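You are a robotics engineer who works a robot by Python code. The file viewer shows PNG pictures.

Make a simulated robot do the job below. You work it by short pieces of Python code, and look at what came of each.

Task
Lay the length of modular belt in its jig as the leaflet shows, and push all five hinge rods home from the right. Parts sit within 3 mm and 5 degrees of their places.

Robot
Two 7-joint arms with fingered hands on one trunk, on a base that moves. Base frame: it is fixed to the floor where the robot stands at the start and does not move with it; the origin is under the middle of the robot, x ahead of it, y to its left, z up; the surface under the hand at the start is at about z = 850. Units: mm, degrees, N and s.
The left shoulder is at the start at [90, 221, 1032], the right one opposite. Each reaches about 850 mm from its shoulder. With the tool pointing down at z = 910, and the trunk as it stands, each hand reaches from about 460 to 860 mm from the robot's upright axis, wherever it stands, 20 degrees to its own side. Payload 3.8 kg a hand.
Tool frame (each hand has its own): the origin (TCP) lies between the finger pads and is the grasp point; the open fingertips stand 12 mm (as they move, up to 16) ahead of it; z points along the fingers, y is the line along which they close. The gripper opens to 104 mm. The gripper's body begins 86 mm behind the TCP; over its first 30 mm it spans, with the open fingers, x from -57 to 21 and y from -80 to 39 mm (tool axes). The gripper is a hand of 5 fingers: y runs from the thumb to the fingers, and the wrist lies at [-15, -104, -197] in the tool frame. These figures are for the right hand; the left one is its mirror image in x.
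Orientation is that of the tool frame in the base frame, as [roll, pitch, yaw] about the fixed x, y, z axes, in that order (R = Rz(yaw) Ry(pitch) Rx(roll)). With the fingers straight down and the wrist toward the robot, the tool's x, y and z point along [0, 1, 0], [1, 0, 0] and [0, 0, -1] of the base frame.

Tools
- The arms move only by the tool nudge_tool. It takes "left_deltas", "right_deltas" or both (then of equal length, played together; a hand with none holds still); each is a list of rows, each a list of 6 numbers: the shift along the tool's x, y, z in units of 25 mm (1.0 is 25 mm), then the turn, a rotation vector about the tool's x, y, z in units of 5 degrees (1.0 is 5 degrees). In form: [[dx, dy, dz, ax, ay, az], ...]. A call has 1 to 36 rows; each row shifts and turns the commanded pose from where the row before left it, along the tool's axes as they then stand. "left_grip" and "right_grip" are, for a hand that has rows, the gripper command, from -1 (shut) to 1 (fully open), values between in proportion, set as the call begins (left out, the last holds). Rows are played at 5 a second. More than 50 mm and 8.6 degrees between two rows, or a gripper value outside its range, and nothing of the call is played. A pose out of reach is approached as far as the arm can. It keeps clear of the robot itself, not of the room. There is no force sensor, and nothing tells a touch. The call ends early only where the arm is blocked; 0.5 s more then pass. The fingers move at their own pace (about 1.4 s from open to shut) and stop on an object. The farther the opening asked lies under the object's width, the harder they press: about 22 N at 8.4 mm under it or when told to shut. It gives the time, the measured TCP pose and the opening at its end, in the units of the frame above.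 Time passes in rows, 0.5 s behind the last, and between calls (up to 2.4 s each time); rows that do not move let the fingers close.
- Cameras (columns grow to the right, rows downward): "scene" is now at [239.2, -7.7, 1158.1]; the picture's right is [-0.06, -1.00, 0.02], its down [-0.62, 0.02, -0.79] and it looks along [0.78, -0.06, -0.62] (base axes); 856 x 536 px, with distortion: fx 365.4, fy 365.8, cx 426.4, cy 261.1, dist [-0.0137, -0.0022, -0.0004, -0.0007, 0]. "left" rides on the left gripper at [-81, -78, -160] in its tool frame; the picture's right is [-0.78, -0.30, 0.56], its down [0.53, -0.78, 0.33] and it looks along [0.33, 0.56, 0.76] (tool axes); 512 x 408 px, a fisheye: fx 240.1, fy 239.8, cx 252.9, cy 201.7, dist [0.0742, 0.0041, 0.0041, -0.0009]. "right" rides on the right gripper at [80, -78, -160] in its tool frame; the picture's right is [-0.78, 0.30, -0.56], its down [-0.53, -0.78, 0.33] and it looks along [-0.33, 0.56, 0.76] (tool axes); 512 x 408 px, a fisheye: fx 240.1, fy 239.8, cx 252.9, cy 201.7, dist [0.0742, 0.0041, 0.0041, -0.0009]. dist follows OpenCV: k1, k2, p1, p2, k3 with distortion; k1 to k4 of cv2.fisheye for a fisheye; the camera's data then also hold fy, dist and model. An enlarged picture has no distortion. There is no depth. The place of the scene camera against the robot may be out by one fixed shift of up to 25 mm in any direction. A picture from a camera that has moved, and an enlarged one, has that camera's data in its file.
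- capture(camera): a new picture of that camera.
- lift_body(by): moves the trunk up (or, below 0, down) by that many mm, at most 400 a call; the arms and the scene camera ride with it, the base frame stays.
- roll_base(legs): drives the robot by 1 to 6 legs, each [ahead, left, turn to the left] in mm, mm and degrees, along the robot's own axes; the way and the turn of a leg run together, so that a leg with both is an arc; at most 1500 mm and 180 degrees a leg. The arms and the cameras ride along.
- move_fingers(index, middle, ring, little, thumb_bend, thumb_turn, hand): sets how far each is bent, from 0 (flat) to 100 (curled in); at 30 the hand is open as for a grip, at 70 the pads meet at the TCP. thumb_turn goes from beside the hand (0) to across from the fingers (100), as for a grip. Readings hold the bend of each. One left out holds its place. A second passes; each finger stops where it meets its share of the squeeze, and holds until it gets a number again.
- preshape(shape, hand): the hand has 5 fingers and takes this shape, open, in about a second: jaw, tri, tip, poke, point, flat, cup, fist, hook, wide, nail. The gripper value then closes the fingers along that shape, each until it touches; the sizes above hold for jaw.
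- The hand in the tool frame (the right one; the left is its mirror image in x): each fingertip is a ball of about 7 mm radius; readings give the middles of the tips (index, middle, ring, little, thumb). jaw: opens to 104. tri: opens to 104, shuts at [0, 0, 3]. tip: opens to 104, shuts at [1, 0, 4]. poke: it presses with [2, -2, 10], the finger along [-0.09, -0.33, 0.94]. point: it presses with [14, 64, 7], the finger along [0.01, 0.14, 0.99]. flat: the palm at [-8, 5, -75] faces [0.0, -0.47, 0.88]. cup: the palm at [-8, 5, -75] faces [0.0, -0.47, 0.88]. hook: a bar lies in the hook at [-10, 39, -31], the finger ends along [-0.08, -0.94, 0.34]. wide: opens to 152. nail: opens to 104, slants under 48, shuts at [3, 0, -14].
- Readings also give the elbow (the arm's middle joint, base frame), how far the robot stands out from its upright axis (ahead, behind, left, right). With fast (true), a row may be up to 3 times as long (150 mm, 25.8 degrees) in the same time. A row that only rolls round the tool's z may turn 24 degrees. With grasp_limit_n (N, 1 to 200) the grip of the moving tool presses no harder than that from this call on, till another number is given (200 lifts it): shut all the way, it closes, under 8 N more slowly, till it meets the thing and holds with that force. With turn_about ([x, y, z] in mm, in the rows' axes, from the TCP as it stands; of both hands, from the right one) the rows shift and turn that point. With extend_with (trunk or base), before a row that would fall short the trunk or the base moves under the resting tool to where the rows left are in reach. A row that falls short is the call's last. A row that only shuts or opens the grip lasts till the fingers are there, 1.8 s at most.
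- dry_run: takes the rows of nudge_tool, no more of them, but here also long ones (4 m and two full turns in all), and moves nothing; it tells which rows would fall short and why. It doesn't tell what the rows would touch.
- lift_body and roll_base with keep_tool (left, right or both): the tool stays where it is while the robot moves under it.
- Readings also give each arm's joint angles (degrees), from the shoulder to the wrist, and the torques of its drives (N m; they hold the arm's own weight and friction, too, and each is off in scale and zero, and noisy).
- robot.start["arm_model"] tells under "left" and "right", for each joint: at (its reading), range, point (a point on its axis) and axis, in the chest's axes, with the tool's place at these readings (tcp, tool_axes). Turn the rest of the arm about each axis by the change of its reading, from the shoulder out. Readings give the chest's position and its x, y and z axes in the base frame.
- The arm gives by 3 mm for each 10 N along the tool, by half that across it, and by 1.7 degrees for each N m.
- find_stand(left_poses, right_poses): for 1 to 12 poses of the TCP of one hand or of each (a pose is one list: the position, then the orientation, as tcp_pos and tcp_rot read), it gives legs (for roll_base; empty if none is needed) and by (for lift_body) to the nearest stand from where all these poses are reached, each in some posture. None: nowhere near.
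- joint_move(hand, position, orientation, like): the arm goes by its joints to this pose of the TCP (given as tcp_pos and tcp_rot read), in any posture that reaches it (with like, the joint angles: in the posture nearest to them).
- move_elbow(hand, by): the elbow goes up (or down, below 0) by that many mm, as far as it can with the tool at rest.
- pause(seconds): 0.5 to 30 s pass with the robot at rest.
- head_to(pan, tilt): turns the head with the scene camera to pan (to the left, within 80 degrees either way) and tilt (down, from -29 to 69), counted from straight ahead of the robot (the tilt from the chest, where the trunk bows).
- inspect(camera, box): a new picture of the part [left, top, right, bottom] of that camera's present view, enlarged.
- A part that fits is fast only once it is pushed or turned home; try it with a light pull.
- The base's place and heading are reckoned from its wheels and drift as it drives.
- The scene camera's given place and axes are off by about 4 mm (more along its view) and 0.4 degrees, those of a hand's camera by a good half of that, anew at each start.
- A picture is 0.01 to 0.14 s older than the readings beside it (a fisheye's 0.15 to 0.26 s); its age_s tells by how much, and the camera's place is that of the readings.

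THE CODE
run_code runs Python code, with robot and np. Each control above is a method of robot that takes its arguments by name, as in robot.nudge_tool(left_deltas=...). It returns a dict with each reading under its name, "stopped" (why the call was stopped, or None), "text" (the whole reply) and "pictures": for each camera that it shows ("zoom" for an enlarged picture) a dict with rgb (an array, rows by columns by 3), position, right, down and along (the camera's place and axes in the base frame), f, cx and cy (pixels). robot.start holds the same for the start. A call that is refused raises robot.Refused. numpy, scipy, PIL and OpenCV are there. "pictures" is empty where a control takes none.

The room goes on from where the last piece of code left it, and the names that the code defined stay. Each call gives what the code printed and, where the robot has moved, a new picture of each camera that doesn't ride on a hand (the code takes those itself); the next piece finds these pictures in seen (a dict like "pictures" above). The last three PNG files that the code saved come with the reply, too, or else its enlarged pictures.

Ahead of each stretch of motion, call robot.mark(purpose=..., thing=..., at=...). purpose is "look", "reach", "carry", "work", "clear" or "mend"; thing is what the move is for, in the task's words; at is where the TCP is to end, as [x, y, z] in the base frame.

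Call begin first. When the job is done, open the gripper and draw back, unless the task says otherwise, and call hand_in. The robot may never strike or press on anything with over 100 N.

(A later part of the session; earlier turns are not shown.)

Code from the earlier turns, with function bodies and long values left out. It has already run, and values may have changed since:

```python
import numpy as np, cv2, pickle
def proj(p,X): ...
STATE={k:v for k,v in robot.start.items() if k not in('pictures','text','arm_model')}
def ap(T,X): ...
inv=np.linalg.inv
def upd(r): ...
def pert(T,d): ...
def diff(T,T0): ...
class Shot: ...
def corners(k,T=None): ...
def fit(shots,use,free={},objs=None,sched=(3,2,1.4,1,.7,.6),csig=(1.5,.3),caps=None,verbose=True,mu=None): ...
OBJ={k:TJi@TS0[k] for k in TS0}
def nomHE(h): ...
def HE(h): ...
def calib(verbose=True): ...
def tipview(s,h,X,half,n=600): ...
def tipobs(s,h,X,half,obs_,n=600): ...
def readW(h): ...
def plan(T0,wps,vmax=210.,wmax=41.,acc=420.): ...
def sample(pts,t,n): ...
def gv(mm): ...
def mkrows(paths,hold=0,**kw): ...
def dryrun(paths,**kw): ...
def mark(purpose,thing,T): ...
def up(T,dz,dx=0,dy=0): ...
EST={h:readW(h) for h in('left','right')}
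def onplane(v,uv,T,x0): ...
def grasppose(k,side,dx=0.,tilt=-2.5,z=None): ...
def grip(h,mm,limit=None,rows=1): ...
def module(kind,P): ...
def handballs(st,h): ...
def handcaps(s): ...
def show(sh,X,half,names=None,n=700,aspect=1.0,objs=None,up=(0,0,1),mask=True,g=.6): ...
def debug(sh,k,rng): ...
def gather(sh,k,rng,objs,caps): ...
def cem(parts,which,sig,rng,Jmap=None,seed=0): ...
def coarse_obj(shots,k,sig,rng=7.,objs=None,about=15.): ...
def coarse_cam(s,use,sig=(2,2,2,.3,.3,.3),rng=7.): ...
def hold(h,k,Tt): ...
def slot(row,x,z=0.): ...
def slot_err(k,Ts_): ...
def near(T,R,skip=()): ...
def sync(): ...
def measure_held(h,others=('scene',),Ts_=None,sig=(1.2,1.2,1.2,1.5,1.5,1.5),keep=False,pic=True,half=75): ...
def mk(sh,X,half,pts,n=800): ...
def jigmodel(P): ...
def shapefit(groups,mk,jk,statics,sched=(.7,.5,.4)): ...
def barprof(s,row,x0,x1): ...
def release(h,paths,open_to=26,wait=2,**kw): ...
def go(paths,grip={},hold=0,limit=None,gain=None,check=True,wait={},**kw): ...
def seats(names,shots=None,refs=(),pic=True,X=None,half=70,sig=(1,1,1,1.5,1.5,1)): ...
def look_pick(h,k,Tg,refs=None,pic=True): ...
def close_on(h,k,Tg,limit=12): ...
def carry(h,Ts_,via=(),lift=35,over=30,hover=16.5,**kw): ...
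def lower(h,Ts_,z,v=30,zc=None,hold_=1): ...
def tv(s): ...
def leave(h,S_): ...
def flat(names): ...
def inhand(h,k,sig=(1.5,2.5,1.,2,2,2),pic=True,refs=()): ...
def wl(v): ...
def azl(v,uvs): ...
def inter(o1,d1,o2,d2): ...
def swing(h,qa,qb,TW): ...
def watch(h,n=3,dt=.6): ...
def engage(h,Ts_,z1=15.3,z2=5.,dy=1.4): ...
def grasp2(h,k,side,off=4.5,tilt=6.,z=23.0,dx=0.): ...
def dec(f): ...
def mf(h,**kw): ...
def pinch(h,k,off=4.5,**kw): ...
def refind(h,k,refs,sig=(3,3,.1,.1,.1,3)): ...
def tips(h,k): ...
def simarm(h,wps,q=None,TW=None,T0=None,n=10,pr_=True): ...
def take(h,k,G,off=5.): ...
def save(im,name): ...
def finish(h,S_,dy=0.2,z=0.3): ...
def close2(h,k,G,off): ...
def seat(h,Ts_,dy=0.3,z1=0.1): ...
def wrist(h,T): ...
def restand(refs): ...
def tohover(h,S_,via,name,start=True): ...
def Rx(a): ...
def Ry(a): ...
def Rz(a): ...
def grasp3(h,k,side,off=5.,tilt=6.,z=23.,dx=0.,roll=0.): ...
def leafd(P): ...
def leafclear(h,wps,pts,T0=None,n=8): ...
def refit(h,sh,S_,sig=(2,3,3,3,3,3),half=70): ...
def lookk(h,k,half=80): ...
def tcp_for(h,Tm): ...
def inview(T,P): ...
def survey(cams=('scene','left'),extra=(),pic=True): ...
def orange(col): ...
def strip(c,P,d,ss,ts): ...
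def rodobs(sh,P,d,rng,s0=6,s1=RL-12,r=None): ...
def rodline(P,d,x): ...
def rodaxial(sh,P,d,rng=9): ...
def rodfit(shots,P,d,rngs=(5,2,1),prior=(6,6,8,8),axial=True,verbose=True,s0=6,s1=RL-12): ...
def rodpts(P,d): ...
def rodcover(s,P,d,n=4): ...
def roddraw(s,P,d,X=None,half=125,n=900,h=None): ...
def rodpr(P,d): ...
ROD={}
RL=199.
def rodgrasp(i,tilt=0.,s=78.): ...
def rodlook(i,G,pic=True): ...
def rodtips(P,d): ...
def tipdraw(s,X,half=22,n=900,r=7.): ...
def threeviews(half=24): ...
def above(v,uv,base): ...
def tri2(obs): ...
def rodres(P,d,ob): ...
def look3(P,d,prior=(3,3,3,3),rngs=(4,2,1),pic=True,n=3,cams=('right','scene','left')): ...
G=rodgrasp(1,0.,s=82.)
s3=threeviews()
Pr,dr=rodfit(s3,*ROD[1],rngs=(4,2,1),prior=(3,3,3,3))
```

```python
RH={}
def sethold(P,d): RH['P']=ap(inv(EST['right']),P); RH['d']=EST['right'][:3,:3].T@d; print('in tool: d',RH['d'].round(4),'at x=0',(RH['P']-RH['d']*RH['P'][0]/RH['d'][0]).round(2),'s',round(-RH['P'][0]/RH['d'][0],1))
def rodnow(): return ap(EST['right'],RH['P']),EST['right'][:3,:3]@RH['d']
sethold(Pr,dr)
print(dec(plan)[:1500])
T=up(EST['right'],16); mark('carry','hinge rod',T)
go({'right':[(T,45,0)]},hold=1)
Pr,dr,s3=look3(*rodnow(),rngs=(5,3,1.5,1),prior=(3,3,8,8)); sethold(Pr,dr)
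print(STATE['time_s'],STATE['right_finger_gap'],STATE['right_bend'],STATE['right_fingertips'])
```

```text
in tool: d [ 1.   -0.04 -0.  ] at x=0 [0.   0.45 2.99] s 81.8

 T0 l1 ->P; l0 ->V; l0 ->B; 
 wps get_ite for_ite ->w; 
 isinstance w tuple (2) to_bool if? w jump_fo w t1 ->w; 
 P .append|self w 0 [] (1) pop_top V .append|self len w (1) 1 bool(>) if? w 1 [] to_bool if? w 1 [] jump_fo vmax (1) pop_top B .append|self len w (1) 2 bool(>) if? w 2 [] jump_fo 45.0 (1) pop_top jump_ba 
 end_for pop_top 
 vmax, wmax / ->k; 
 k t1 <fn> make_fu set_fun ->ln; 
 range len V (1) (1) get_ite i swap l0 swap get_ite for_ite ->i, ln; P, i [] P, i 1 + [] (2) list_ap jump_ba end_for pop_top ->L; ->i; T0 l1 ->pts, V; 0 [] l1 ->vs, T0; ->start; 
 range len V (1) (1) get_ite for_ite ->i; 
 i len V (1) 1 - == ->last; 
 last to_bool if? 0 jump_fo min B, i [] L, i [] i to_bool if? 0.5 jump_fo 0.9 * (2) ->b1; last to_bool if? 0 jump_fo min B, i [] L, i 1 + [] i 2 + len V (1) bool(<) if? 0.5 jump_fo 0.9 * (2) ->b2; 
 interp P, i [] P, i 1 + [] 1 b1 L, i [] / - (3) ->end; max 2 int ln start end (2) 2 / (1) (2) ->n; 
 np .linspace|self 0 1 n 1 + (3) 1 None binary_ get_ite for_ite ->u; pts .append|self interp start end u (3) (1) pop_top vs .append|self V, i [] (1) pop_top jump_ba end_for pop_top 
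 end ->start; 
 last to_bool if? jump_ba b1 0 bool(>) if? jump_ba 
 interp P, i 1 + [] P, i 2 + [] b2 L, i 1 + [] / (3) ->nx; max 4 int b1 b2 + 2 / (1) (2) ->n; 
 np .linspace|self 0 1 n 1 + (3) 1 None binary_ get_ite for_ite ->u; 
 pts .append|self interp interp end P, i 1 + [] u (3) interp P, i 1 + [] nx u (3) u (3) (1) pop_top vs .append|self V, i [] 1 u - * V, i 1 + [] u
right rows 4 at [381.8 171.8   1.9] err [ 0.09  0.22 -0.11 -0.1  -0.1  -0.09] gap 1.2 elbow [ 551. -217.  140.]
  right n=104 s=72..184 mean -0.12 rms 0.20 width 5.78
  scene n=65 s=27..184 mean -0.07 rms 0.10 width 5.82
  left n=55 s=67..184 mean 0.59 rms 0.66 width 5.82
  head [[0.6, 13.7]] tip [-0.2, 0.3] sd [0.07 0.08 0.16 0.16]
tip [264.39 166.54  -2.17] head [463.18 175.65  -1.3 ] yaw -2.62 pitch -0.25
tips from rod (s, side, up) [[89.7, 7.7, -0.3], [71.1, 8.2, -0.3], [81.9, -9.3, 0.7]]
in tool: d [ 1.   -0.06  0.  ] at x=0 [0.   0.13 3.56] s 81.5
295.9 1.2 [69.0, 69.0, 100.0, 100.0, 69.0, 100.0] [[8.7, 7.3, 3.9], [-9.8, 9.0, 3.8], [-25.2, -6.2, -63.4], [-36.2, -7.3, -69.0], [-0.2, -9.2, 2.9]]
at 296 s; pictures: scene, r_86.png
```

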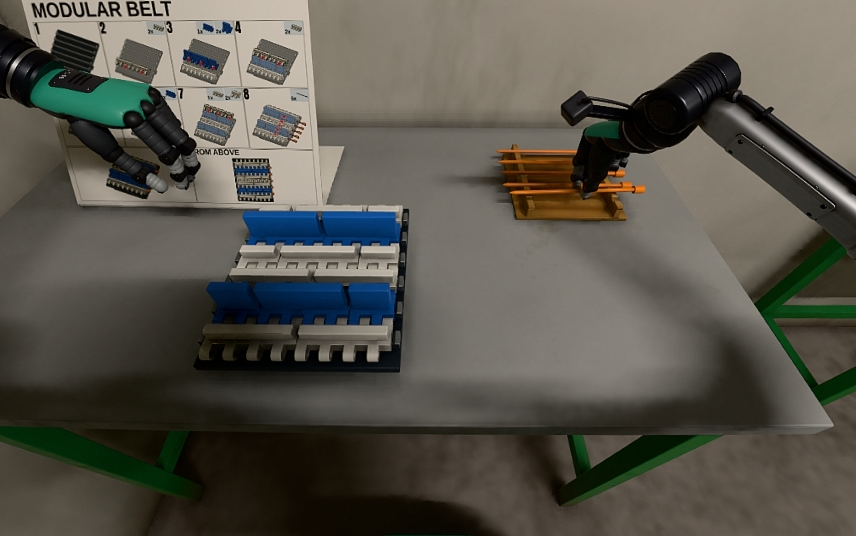

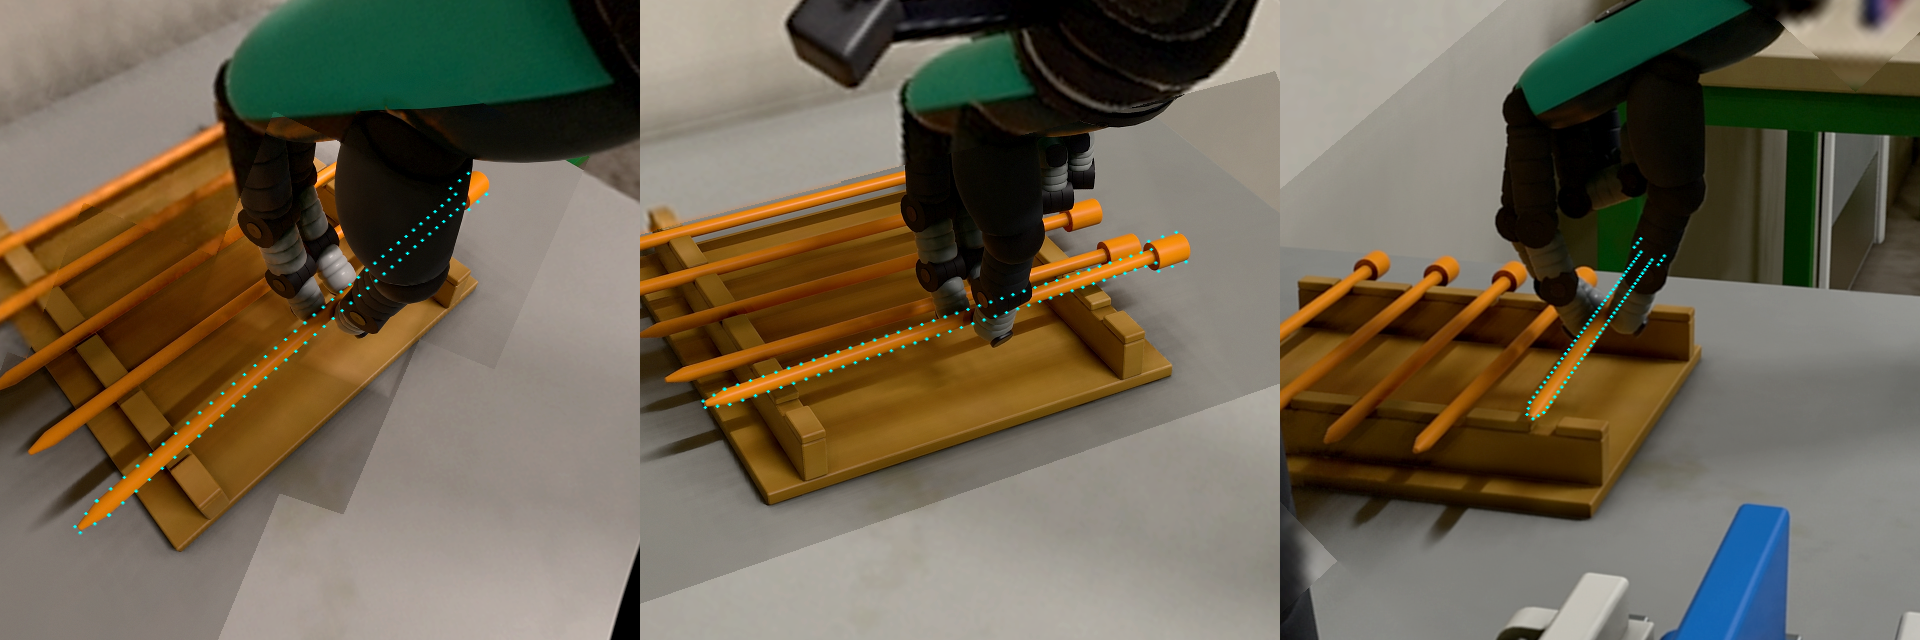

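```python
def rodpose(tip,d=(-1.,0,0)):
    """TCP pose that puts the held rod's tip at tip, pointing along d, tool z as near straight down as can be"""
    d=np.array(d,float); d/=np.linalg.norm(d); a=RH['d']; b=np.array([0,0,1.])-a*a[2]; b/=np.linalg.norm(b); A=np.c_[a,b,np.cross(a,b)]
    B=np.array([0,0,-1.])+d*d[2]; B/=np.linalg.norm(B); W=np.c_[d,B,np.cross(d,B)]
    T=np.eye(4); T[:3,:3]=W@A.T; T[:3,3]=np.array(tip)-T[:3,:3]@(RH['P']+RH['d']*RL); return T
HY={k:y-0.3 for k,y in zip(range(1,6),(76,38,0,-38,-76))}; HZ=7.2
T=rodpose([125,HY[1],HZ]); print(T.round(3))
mark('carry','hinge rod',T)
go({'right':[(up(EST['right'],10,-12,-8),90,15),(T,150,0)]},hold=1)
```

```text
[[ -1.     0.06  -0.   242.54]
 [  0.06   1.     0.    75.57]
 [  0.    -0.    -1.    10.77]
 [  0.     0.     0.     1.  ]]
right rows 9 at [242.5  75.6  10.8] err [ 0.76  1.1  -0.26 -0.11 -0.34 -0.36] gap 0.8 elbow [ 513. -200.  113.]
at 298 s; pictures: scene
```

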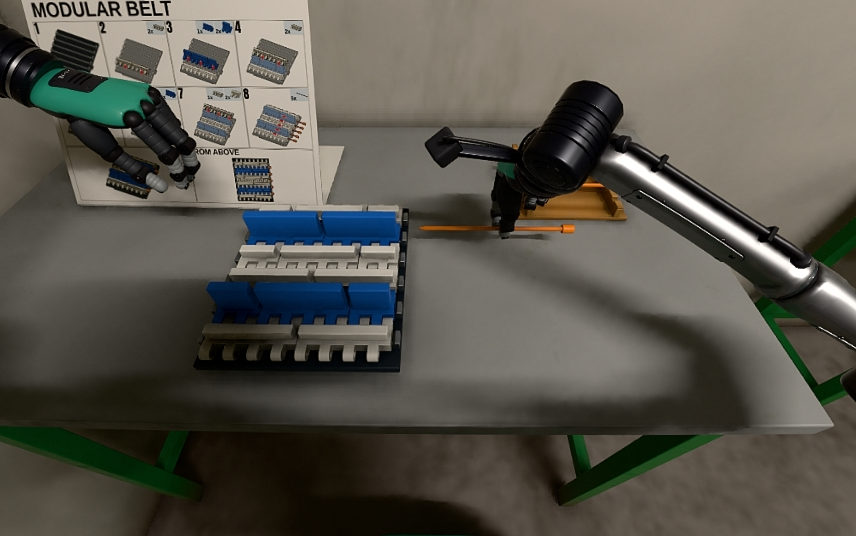

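```python
print(dec(sync)); print(dec(fit)[:2500]); print(OBJ.keys()); print({k:(OBJ[k]['T'][:3,3].round(1).tolist() if isinstance(OBJ[k],dict) else np.round(OBJ[k][:3,3],1).tolist()) for k in OBJ})
s=Shot('right'); save(cv2.resize(s.base['rgb'],None,fx=2,fy=2,interpolation=cv2.INTER_CUBIC),'h.png')
```

```text
HELD .items|self (0) get_ite for_ite unpack_ ->h; unpack_ ->k, Gm; EST h [] Gm @ OBJ k []=; jump_ba end_for pop_top return_

 objs if? OBJ jump_fo objs ->objs; list free (1) ->fk_; 6 len shots (1) len fk_ (1) + * ->n; 
 mu if? fk_ get_ite k swap m0 swap get_ite for_ite ->k, k; objs, k [] .copy|self (0) map_add jump_ba end_for pop_top swap ->k; jump_fo mu ->mu; 
 np .concatenate|self shots get_ite s swap l0 swap get_ite for_ite ->s; np .r_ csig 0 [] l1 3 * csig 1 [] l1 3 * t2 [] list_ap jump_ba end_for pop_top swap ->s; fk_ get_ite k swap l0 swap get_ite for_ite ->k; np .asarray|self free, k [] float (2) list_ap jump_ba end_for pop_top swap ->k; + (1) ->sg; 
 sched get_ite for_ite ->rng; 
 l0 ->data; 
 shots get_ite for_ite ->s; 
 caps if? caps jump_fo handcaps s (1) ->cs; 
 use get_ite for_ite ->k, data; measure s, k rng, objs cs (5) += ->data; jump_ba end_for pop_top jump_ba 
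 end_for pop_top 
 range 4 (1) get_ite for_ite ->it; 
 np .zeros|self n, n t2 (1) ->Hs; np .zeros|self n (1) ->b; m0 ->stat; 
 data get_ite for_ite ->d; 
 resid d objs (2) unpack_ ->r; ->Jc; ->Jo; np .hypot|self 1.2 0.2 d 'ppm' [] * (2) ->s0; max rng d 'ppm' [] * 0.3 * 0.8 (2) ->fs; d 'w' [] 2 ** 1 r fs / 2 ** + / s0 2 ** / ->w; 
 6 shots .index|self d 'sh' [] (1) * ->i; list range i i 6 + (2) (1) ->cols; Jc ->J; 
 d 'k' [] free contain if? 6 len shots (1) fk_ .index|self d 'k' [] (1) + * ->i; cols list range i i 6 + (2) (1) += ->cols; np .c_ Jc Jo t2 [] ->J; 
 Hs np .ix_|self cols cols (2) copy copy [] J .T J w None None s2 None t2 [] * @ += swap swap []=; b cols copy copy [] J .T w r * @ -= swap swap []=; 
 stat .setdefault|self d 'sh' [] .cam d 'k' [] t2 l0 (2) .append|self abs r (1) d 'ppm' [] / (1) pop_top jump_ba 
 end_for pop_top 
 np .concatenate|self shots get_ite s swap l0 swap get_ite for_ite ->s; diff s .T s .T0 (2) list_ap jump_ba end_for pop_top swap ->s; fk_ get_ite k swap l0 swap get_ite for_ite ->k; diff objs, k [] mu, k [] (2) list_ap jump_ba end_for pop_top swap ->k; + (1) ->e; 
 inv Hs np .diag|self 1 sg 2 ** / (1) + (1) ->Cv; Cv b e sg 2 ** / - @ ->dx; 
 enumerate shots (1) get_ite for_ite unpack_ ->i; ->s; pert s .T dx 6 i * 6 i * 6 + binary_ (2) s store_a Hs 6 i * 6 i * 6 + s2 6 i * 6 i * 6 + s2 t2 [] s store_a jump_ba end_for pop_top 
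 enumerate fk_ (1) get_ite for_ite unpack_ ->i; ->k; pert objs, k [] dx 6 len shots (1) i + * None binary_ None 6 binary_ (2) objs, k []=; jump_ba end_for pop_top jump_ba 
 end_for pop_top jump_ba 
 end_for pop_top 
 verbose to_bool if? 
 print ' ' .join|self <fn> make_fu stat .items|self (0) get_ite (0) (1) (1) pop_top 
 shots get_ite for_ite ->s; pr
dict_keys(['WL1', 'WL2', 'WL3', 'WL4', 'WL5', 'WL6', 'WS1', 'WS2', 'WS3', 'WS4', 'BL1', 'BL2', 'BL3', 'BS1', 'BS2', 'J'])
{'WL1': [-50.0, -95.2, 0.4], 'WL2': [49.8, -95.2, 0.4], 'WL3': [-49.7, -18.8, 0.4], 'WL4': [50.5, -18.8, 0.4], 'WL5': [0.2, 18.7, 0.4], 'WL6': [0.2, 94.8, 0.4], 'WS1': [-74.3, 95.2, 0.4], 'WS2': [-75.2, 18.7, 0.4], 'WS3': [75.5, 94.7, 0.4], 'WS4': [75.3, 18.7, 0.4], 'BL1': [-50.5, 56.7, 0.4], 'BL2': [49.3, 56.7, 0.4], 'BL3': [-0.3, -57.3, 0.4], 'BS1': [-75.7, -57.2, 0.4], 'BS2': [75.1, -57.3, 0.4], 'J': [0.0, -0.0, 0.0]}
at 298 s; pictures: h_87.png
```

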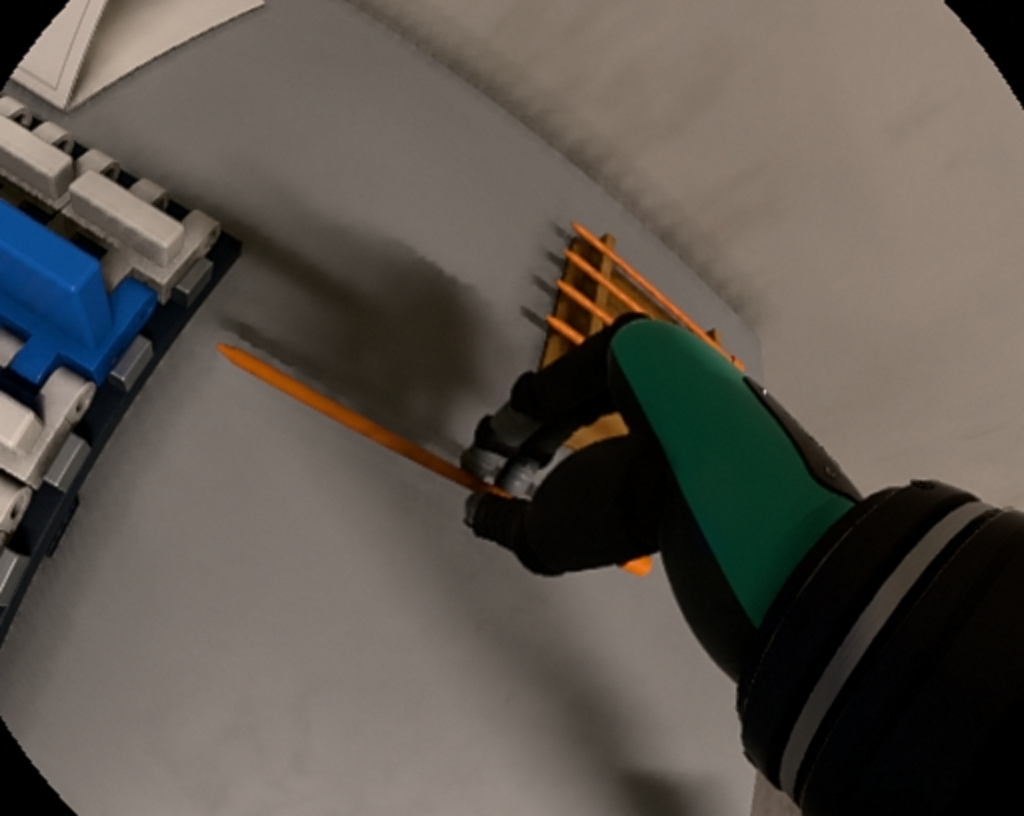

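```python
REF=['J','WL2','BS2','BL2','WL4','WL1','BL1','WS3','WS4','WL6']
def jshots(rref,P,d,cams=('right','scene','left')):
    out=[]
    for cam in cams:
        s=Shot(cam)
        if cam=='right':
            s.T=EST['right']@HE('right'); s.T0=s.T.copy(); ref=rref
            for j in ref:
                if j!='J': s.cover(corners(j))
            fit([s],ref,sched=(2,1.2,.7,.5),verbose=False); print('hand by camera - EST',diff(s.T@inv(HE('right')),EST['right']).round(2))
        else:
            ref=REF
            for j in ref: s.cover(corners(j),tile=(214,134) if cam=='scene' else (135,135))
            coarse_cam(s,ref); fit([s],ref,sched=(1,.7,.5),verbose=False)
        rodcover(s,P,d,n=3); out.append(s)
    return out
P,d=rodnow()
s3=jshots(['J','WS3','BL2','WS4','WL6','WL4'],P,d)
Pr,dr=rodfit(s3,P,d,rngs=(5,3,1.5,1),prior=(3,3,8,8)); print(rodpr(Pr,dr)); rodtips(Pr,dr)
for pair in((0,1),(0,2)):
    print(pair,rodpr(*rodfit([s3[i] for i in pair],Pr,dr,rngs=(1,),prior=(3,3,8,8),verbose=False,axial=False)))
def tipviews(shots,P,d,y,half=32,n=640):
    ims=[]
    for s in shots:
        X=np.array([112.,y,HZ]); s.cover(np.array([X+[a,b,c] for a in(-22,32) for b in(-18,18) for c in(-10,14)]))
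        im=roddraw(s,P,d,X=X,half=half,n=n); v=s.view(X,half,n)
        th=np.linspace(0,2*np.pi,25)[:-1]
        for q in proj(v,np.c_[th*0+99.3,y+3.9*np.cos(th),HZ+3.9*np.sin(th)]): cv2.circle(im,tuple(np.round(q*16).astype(int)),14,(255,0,0),-1,cv2.LINE_AA,4)
        ims.append(im)
    return np.hstack(ims)
save(np.vstack([np.hstack([roddraw(s,Pr,dr,n=640) for s in s3]),tipviews(s3,Pr,dr,HY[1])]),'r.png')
```

```text
hand by camera - EST [ 0.54  1.56 -0.84  0.02 -0.09  0.06]
  right n=95 s=79..184 mean -0.22 rms 0.28 width 5.74
  scene n=154 s=7..184 mean 0.01 rms 0.03 width 5.77
  left n=165 s=19..124 mean 0.17 rms 0.30 width 5.65
  head [[0.4, 14.6], [0.5, 14.5]] tip [-0.8, -0.8, 0.6, 0.7, 0.6, 0.6] sd [0.05 0.07 0.11 0.14]
tip [124.91  78.78   4.51] head [323.89  76.99   6.33] yaw 0.51 pitch -0.53
tips from rod (s, side, up) [[89.2, 6.2, 1.2], [70.7, 6.8, 1.1], [81.3, -10.8, 2.2]]
(0, 1) tip [124.91  78.42   4.85] head [323.91  78.79   4.58] yaw -0.11 pitch 0.08
(0, 2) tip [124.74  71.26  21.15] head [323.55  67.95  28.99] yaw 0.95 pitch -2.26
at 298 s; pictures: r_88.png
```

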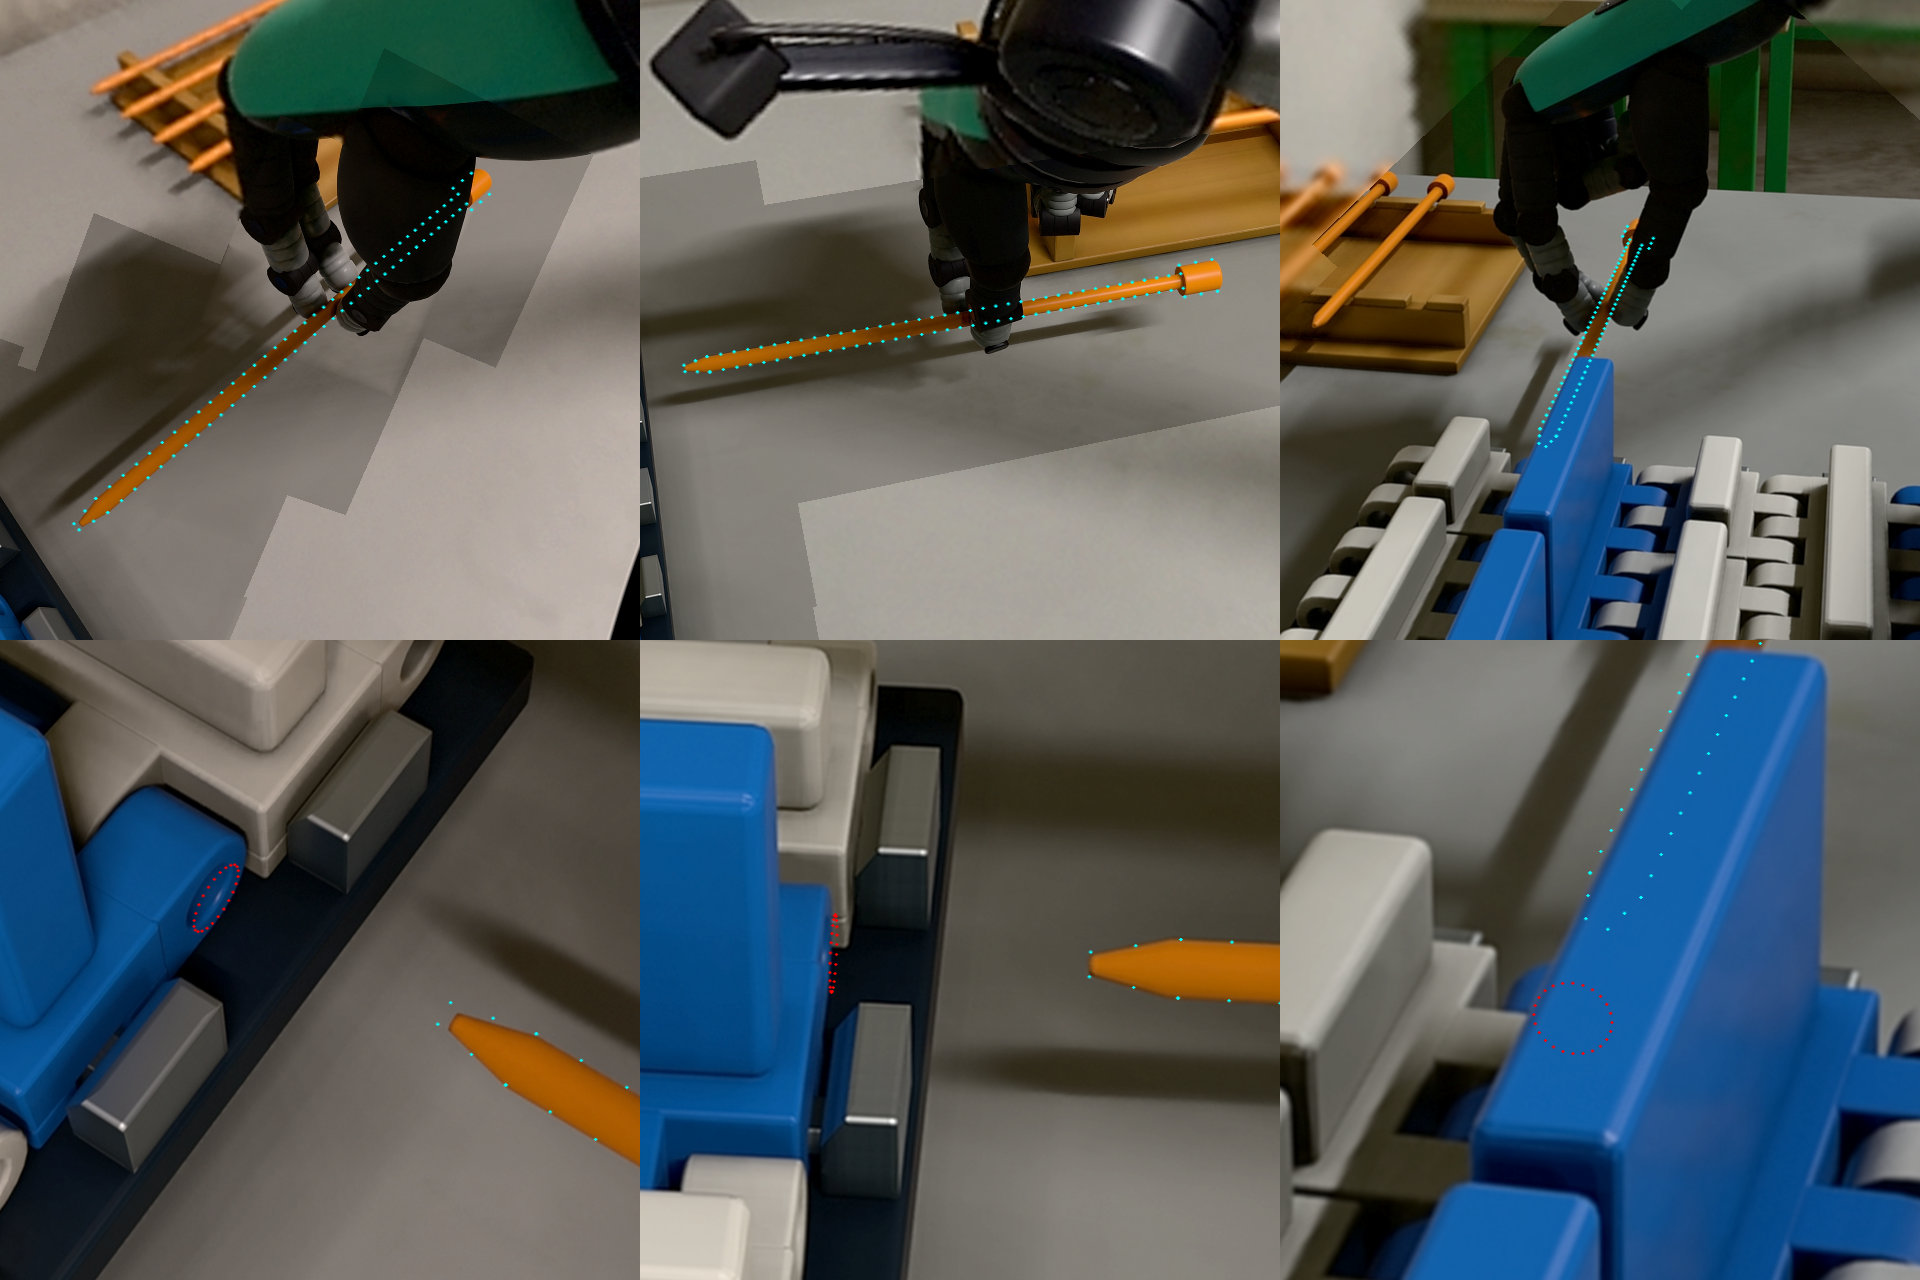

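```python
def rodmeas(rref,k,rngs=(5,3,1.5,1),use=(0,1),pic=True,s1=RL-12):
    P,d=rodnow(); cams=('right','scene','left') if 2 in use else ('right','scene')
    sh=jshots(rref,P,d,cams); Th=sh[0].T@inv(HE('right')); EST['right']=Th; P,d=rodnow()
    Pr,dr=rodfit([sh[i] for i in use],P,d,rngs=rngs,prior=(3,3,8,8),s1=s1); print(rodpr(Pr,dr)); rodtips(Pr,dr); sethold(Pr,dr)
    print('reading - EST',diff(readW('right'),EST['right']).round(2))
    if pic: save(np.vstack([np.hstack([roddraw(s,Pr,dr,n=640) for s in sh]),tipviews(sh,Pr,dr,HY[k],half=22)]),'r.png')
    return sh
EST['right']=s3[0].T@inv(HE('right'))
Pr,dr=np.array([324.4,78.4,5.0]),np.array([-1.,0,0]); sethold(Pr,dr)
print('reading - EST',diff(readW('right'),EST['right']).round(2))
T=rodpose([102.5,HY[1],HZ]); mark('carry','hinge rod',T)
go({'right':[(rodpose([112,HY[1],HZ]),40,6),(T,25,0)]},hold=1)
```

```text
in tool: d [ 1.   -0.07 -0.  ] at x=0 [0.   0.72 4.79] s 80.9
reading - EST [-0.16 -1.01  0.71 -0.08 -0.08 -0.24]
right rows 6 at [220.6  75.   12. ] err [-0.97 -2.42  0.31 -0.21 -0.07 -0.24] gap 0.3 elbow [ 500. -192.  110.]
at 299 s; pictures: scene
```

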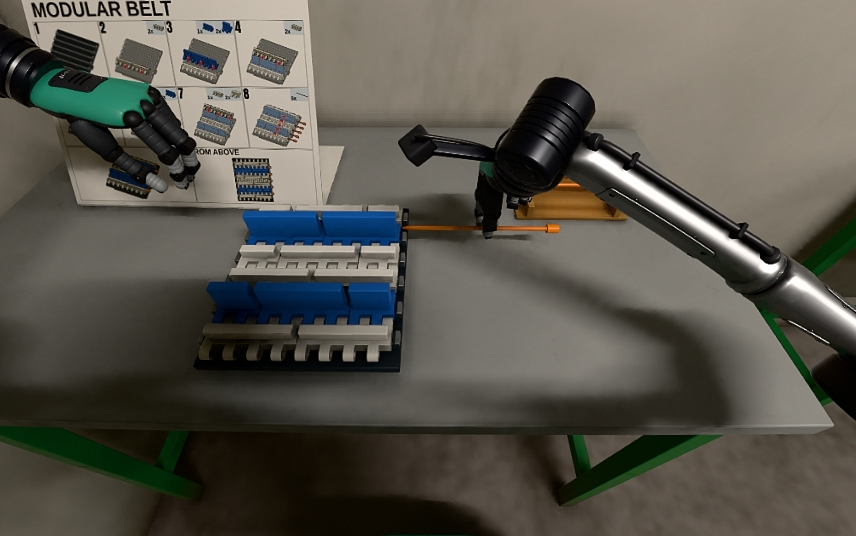

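```python
RREF={1:['J','WS3','BL2','WS4','WL6','WL4','WL5'],2:['J','WS3','BL2','WS4','WL6','WL4','WL5','BS2'],3:['J','BL2','WS4','WL4','WL5','BS2','WS3'],4:['J','BL2','WS4','WL4','BS2','WL2','BL3'],5:['J','WS4','WL4','BS2','WL2','BL3','BL2']}
sh=rodmeas(RREF[1],1,rngs=(3,1.5,1))
```

```text
hand by camera - EST [ 0.42 -1.48 -0.09 -0.17 -0.02  0.01]
  right n=107 s=82..184 mean -0.00 rms 0.07 width 5.60
  scene n=186 s=7..184 mean -0.00 rms 0.03 width 5.74
  head [[1.6, 12.5], [1.8, 14.7], [1.8, 14.4]] tip [-1.4, -1.4, -1.4, 1.0, 1.0, 1.0, 1.0, 0.9] sd [0.08 0.1  0.16 0.18]
tip [101.94  74.19   9.43] head [300.91  71.33  11.99] yaw 0.82 pitch -0.73
tips from rod (s, side, up) [[88.3, 8.7, -2.9], [71.7, 8.9, -3.1], [80.2, -8.2, -1.9]]
in tool: d [ 1.   -0.05  0.01] at x=0 [ 0.   -1.02  0.95] s 80.0
reading - EST [-1.38 -0.94  0.4  -0.03 -0.05 -0.25]
at 299 s; pictures: r_89.png
```

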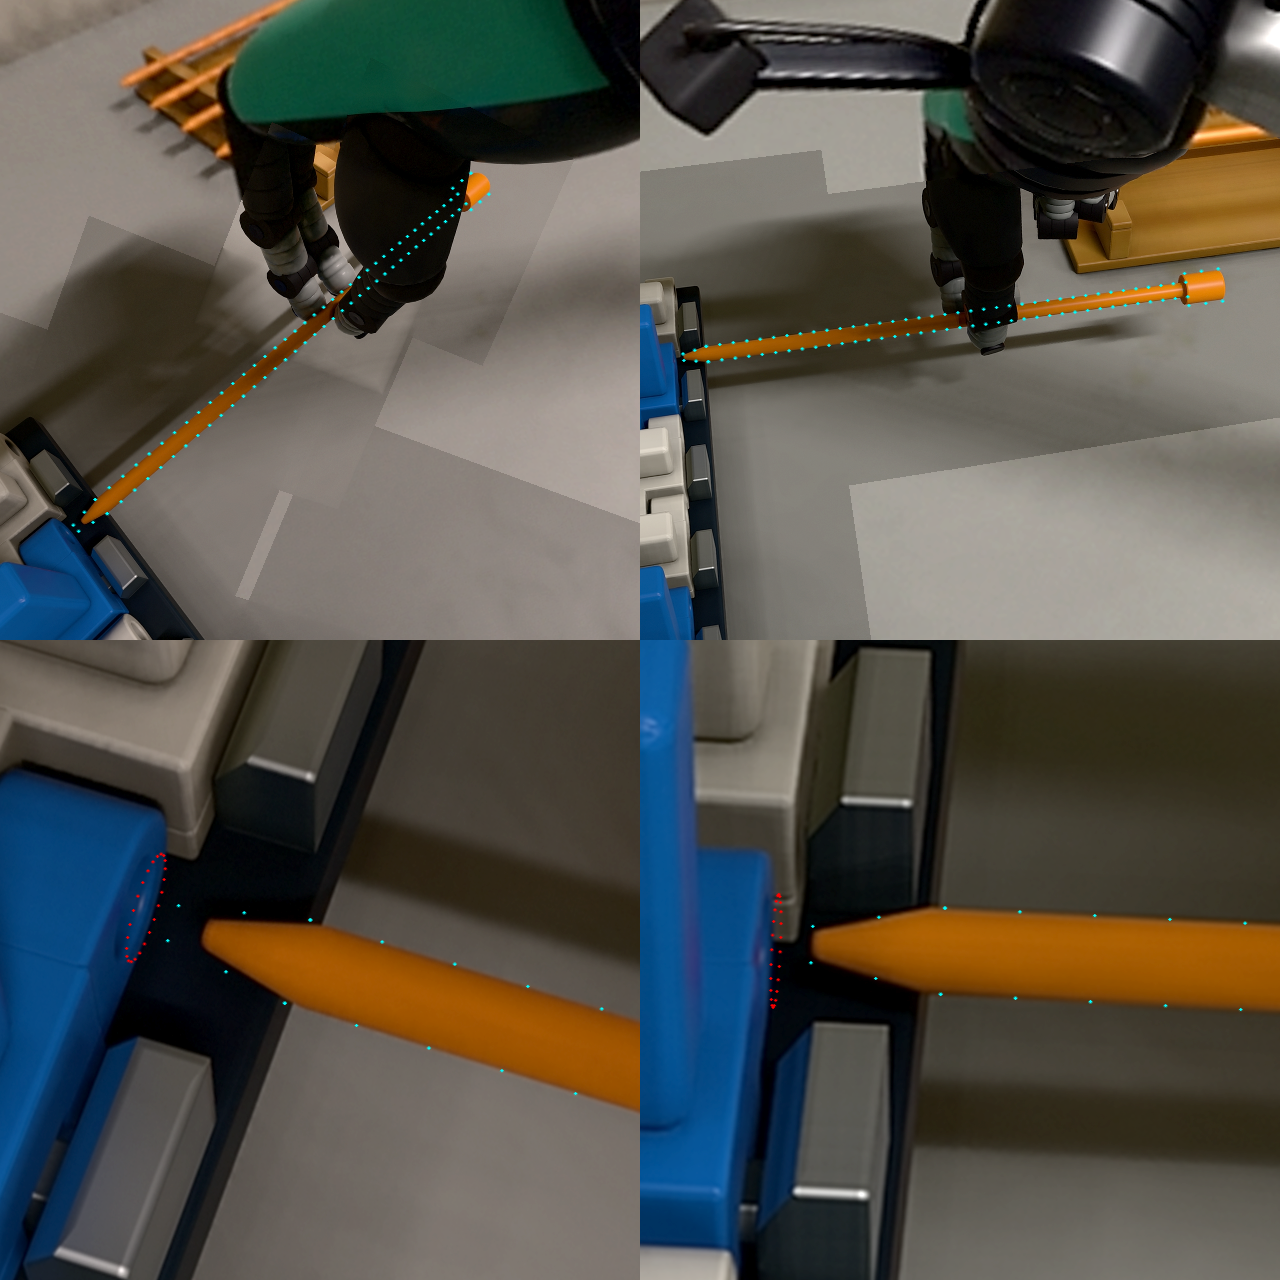

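```python
r0=readW('right'); upd(robot.pause(seconds=0.5)); print(diff(readW('right'),r0).round(2))
sh=rodmeas(RREF[1],1,rngs=(3,1.5,1))
```

```text
[ 0.   0.  -0.1 -0.   0.   0.1]
hand by camera - EST [-0.19  0.39  1.32  0.05 -0.11 -0.05]
  right n=111 s=79..184 mean -0.00 rms 0.07 width 5.70
  scene n=187 s=7..184 mean 0.00 rms 0.03 width 5.77
  head [[-2.8, 13.4], [-0.1, 14.9], [-0.1, 14.5]] tip [-1.7, -1.7, -1.7, -0.0, -0.0, -0.0, -0.0, -0.0] sd [0.08 0.1  0.16 0.18]
tip [101.97  75.95   7.68] head [300.93  73.05  10.22] yaw 0.84 pitch -0.73
tips from rod (s, side, up) [[88.5, 7.4, 0.2], [71.8, 7.5, 0.0], [80.4, -9.5, 1.2]]
in tool: d [ 1.   -0.05  0.01] at x=0 [0.   0.34 4.03] s 80.1
reading - EST [-1.19 -1.33 -1.02 -0.09  0.06 -0.11]
at 300 s; pictures: scene, r_90.png
```

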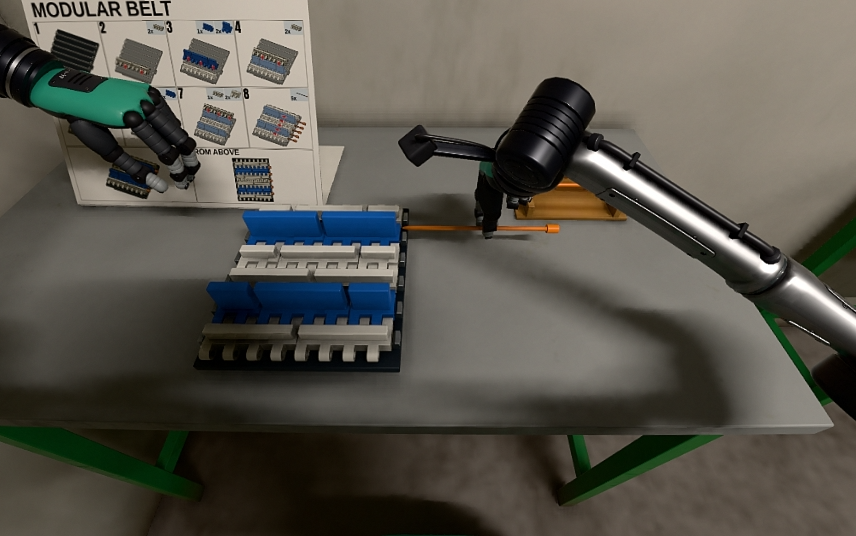

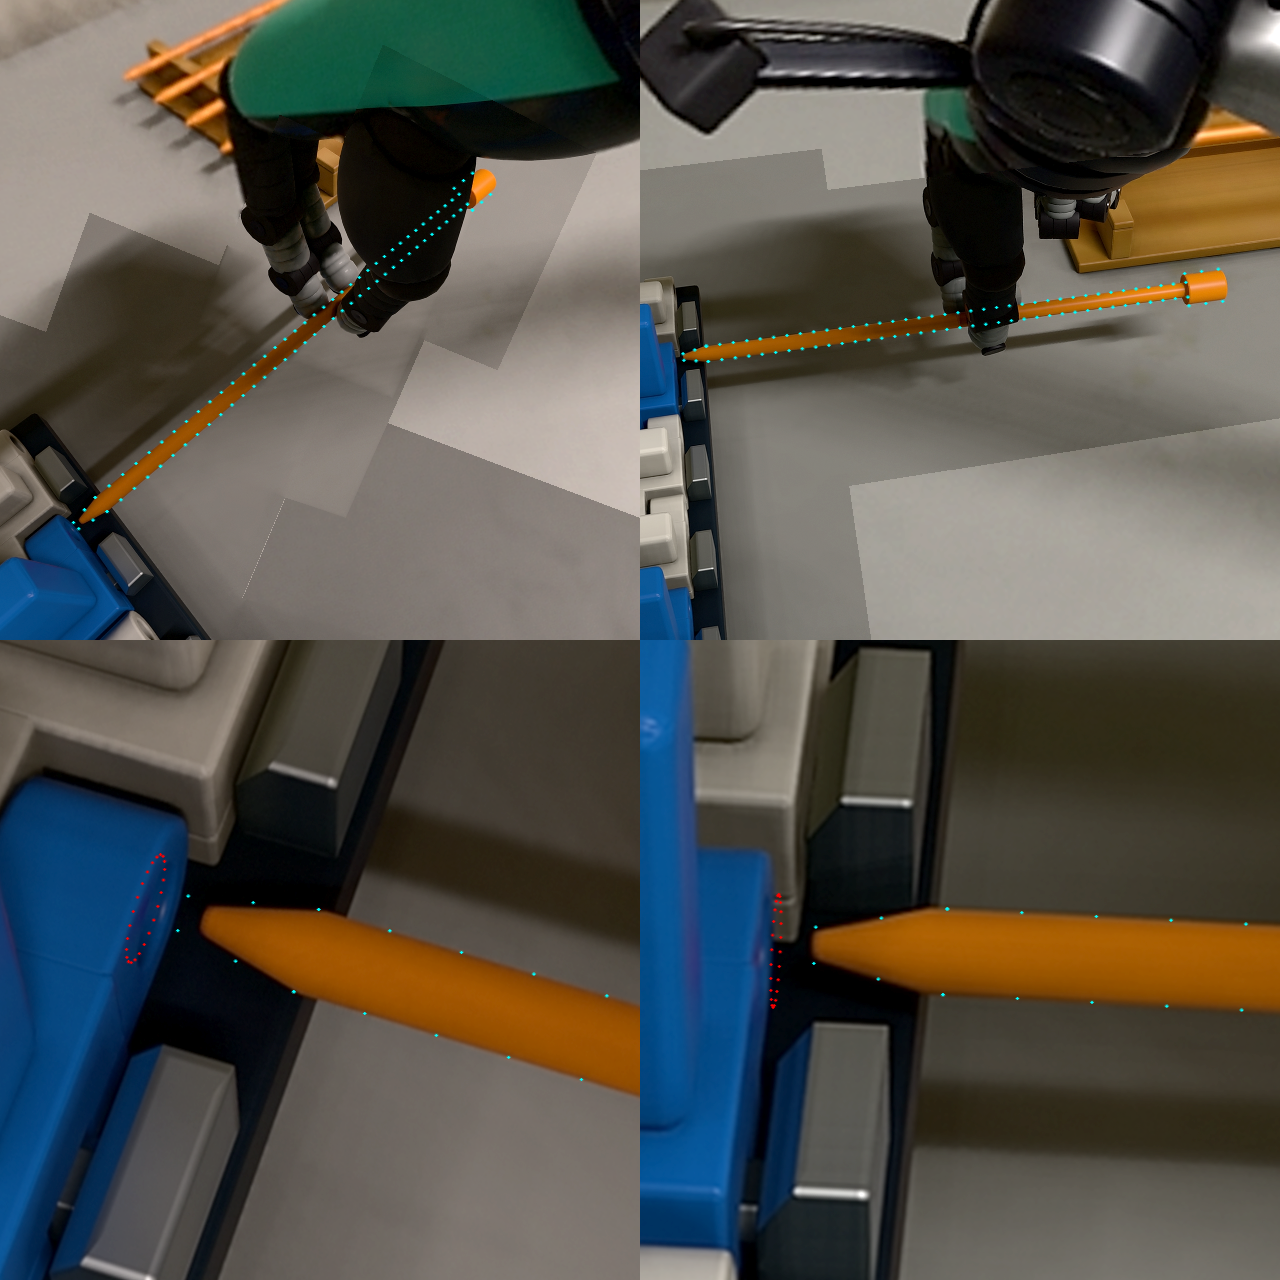

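```python
s=sh[0]; print(len(s.z)); print(dec(show)[:900]); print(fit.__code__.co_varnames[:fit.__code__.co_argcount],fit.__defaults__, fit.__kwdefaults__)
for off in([0,0,0],[0,1,0],[1,1,-1],[-1,1,0],[-1,0,1]):
    s.T=pert(readW('right'),np.r_[off,0,0,0])@HE('right'); s.T0=s.T.copy()
    fit([s],RREF[1],sched=(3,2,1.2,.7,.5),verbose=(off==[0,1,0])); print(off,diff(s.T@inv(HE('right')),readW('right')).round(2))
```

```text
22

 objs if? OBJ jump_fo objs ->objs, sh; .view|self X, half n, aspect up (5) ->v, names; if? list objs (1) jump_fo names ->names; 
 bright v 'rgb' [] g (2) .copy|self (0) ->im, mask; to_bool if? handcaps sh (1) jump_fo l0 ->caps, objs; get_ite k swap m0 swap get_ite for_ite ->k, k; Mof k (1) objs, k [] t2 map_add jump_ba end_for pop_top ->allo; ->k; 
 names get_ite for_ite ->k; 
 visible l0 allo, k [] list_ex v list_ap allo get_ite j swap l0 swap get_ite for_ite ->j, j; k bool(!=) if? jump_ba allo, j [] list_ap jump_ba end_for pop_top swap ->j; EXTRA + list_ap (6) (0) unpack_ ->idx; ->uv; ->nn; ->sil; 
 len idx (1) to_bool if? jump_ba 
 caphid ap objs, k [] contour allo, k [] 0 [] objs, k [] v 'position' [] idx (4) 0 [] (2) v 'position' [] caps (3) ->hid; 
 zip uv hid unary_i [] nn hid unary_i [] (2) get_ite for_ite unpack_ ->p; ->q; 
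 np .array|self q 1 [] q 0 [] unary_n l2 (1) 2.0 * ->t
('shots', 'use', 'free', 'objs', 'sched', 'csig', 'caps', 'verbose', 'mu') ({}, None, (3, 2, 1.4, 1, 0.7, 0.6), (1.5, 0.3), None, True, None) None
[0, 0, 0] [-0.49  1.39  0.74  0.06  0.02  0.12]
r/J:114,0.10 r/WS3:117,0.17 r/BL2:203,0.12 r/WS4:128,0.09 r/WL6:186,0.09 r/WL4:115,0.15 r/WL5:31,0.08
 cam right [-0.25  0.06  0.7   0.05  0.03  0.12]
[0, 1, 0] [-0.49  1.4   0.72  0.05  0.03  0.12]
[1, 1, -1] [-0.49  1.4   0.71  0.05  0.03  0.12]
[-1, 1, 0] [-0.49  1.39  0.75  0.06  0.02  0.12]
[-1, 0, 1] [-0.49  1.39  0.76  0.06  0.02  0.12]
at 300 s; pictures: none, as the robot has not moved
```

```python
OFF=np.array([-0.4,1.3,0.5,0,0,0])
def jshots(rref,P,d,cams=('right','scene','left')):
    out=[]
    for cam in cams:
        s=Shot(cam)
        if cam=='right':
            s.T=pert(readW('right'),OFF)@HE('right'); s.T0=s.T.copy(); ref=rref
            for j in ref:
                if j!='J': s.cover(corners(j))
            fit([s],ref,sched=(3,2,1.2,.7,.5),verbose=False); print('hand by camera - reading',diff(s.T@inv(HE('right')),readW('right')).round(2))
        else:
            ref=REF
            for j in ref: s.cover(corners(j),tile=(214,134) if cam=='scene' else (135,135))
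            coarse_cam(s,ref); fit([s],ref,sched=(1,.7,.5),verbose=False)
        rodcover(s,P,d,n=3); out.append(s)
    return out
sh=rodmeas(RREF[1],1,rngs=(3,1.5,1))
```

```text
hand by camera - reading [-0.48  1.4   0.72  0.03  0.03  0.13]
  right n=111 s=79..184 mean -0.00 rms 0.07 width 5.70
  scene n=189 s=7..184 mean 0.00 rms 0.04 width 5.76
  head [[-1.9, 13.1], [-1.6, 14.9], [-1.5, 14.6]] tip [-1.6, -1.6, -1.6, -1.5, -1.5, -1.6, -1.5, -1.6] sd [0.08 0.1  0.16 0.18]
tip [101.89  75.89   7.74] head [300.85  72.83  10.43] yaw 0.88 pitch -0.77
tips from rod (s, side, up) [[90.1, 7.6, -0.2], [73.4, 7.8, -0.4], [82.0, -9.3, 0.7]]
in tool: d [ 1.   -0.05  0.01] at x=0 [0.   0.13 3.6 ] s 81.7
reading - EST [ 0.48 -1.4  -0.72 -0.03 -0.03 -0.13]
at 300 s; pictures: r_91.png
```

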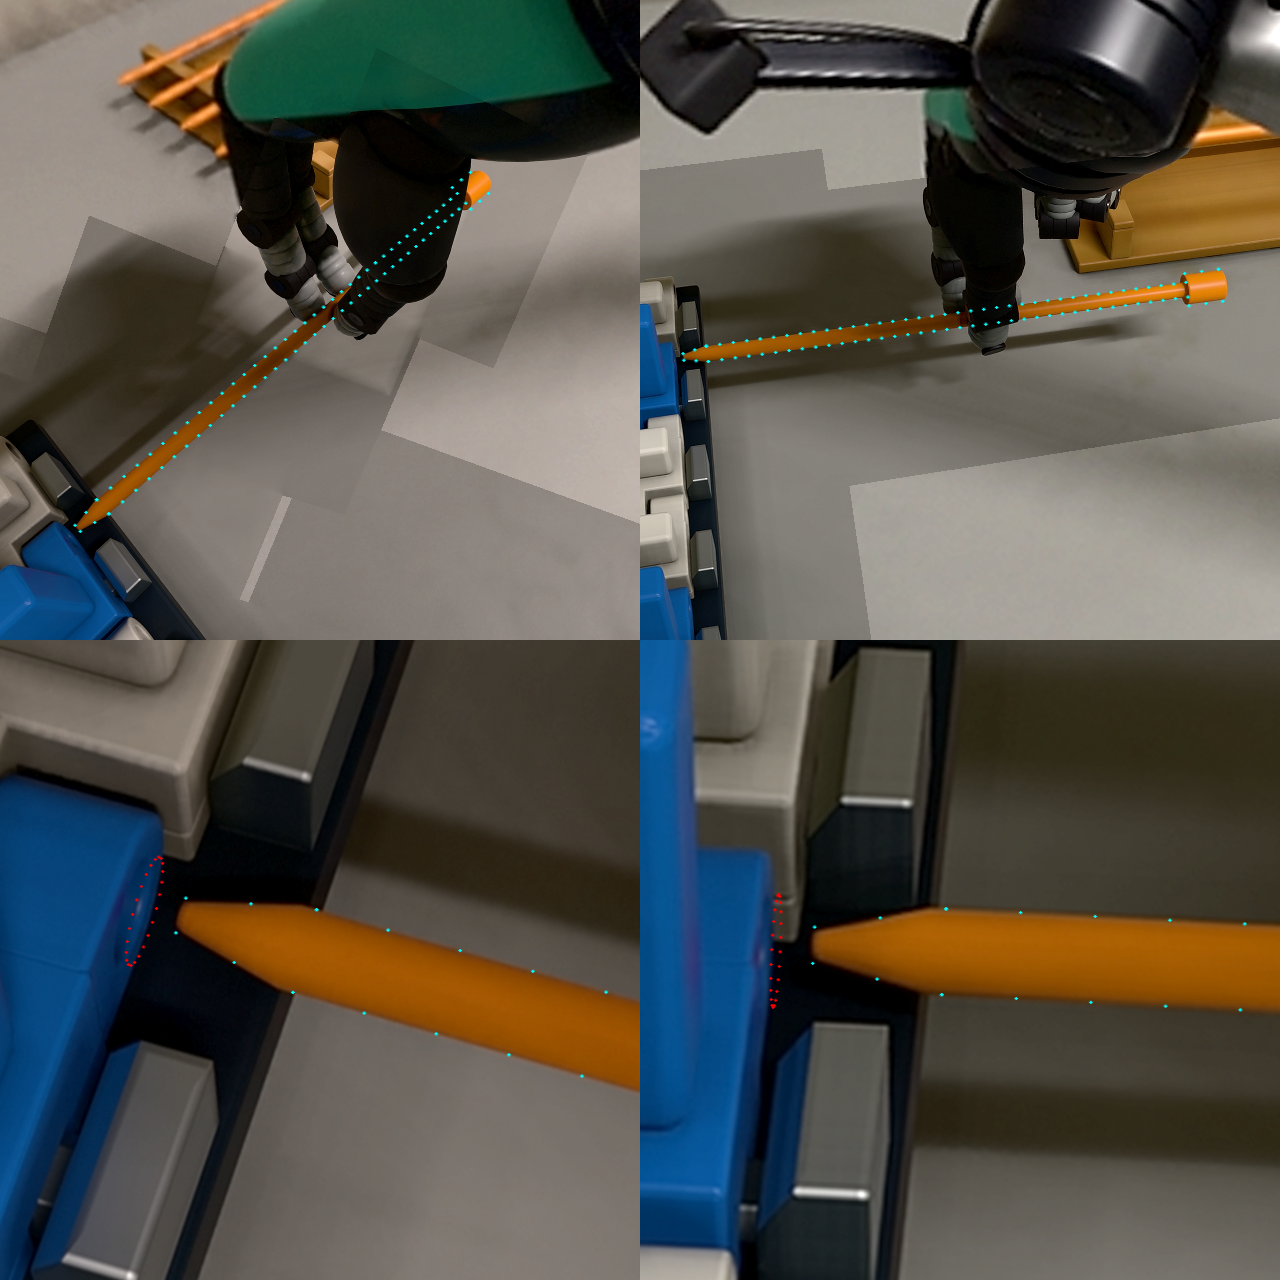

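```python
def settle(): upd(robot.pause(seconds=0.5))
T=rodpose([68,HY[1],HZ]); mark('work','hinge rod',T)
go({'right':[(rodpose([98,HY[1],HZ]),12,3),(T,25,0)]},hold=3)
print(STATE['time_s'],STATE['right_finger_gap'],STATE['right_bend'],STATE['right_fingertips'])
sh=rodmeas(RREF[1],1,rngs=(3,1.5,1),s1=160)
```

```text
right rows 13 at [185.3  75.6  10.8] err [-0.23 -2.21 -1.5   0.24  0.17 -0.01] gap 0.3 elbow [ 478. -180.  110.]
302.5 0.3 [69.0, 69.0, 100.0, 100.0, 70.0, 100.0] [[8.7, 7.3, 3.9], [-7.9, 8.3, 3.9], [-25.2, -5.0, -64.3], [-37.1, -6.2, -68.8], [-0.2, -9.2, 2.9]]
hand by camera - reading [-0.23  1.7   0.46 -0.01  0.06  0.12]
  right n=89 s=82..157 mean -0.00 rms 0.10 width 5.68
  scene n=181 s=7..157 mean -0.00 rms 0.04 width 5.76
  head [[-0.7, 13.1], [-0.2, 14.8], [-0.2, 14.6]] tip [] sd [0.08 0.1  0.23 0.26]
tip [67.78 74.37  8.15] head [266.76  75.41   5.65] yaw -0.30 pitch 0.72
tips from rod (s, side, up) [[90.3, 7.8, -0.8], [73.7, 8.0, -0.8], [82.3, -9.1, 0.1]]
in tool: d [ 1.   -0.05  0.  ] at x=0 [ 0.   -0.09  3.08] s 82.0
reading - EST [ 0.23 -1.7  -0.46  0.01 -0.06 -0.12]
at 303 s; pictures: scene, r_92.png
```

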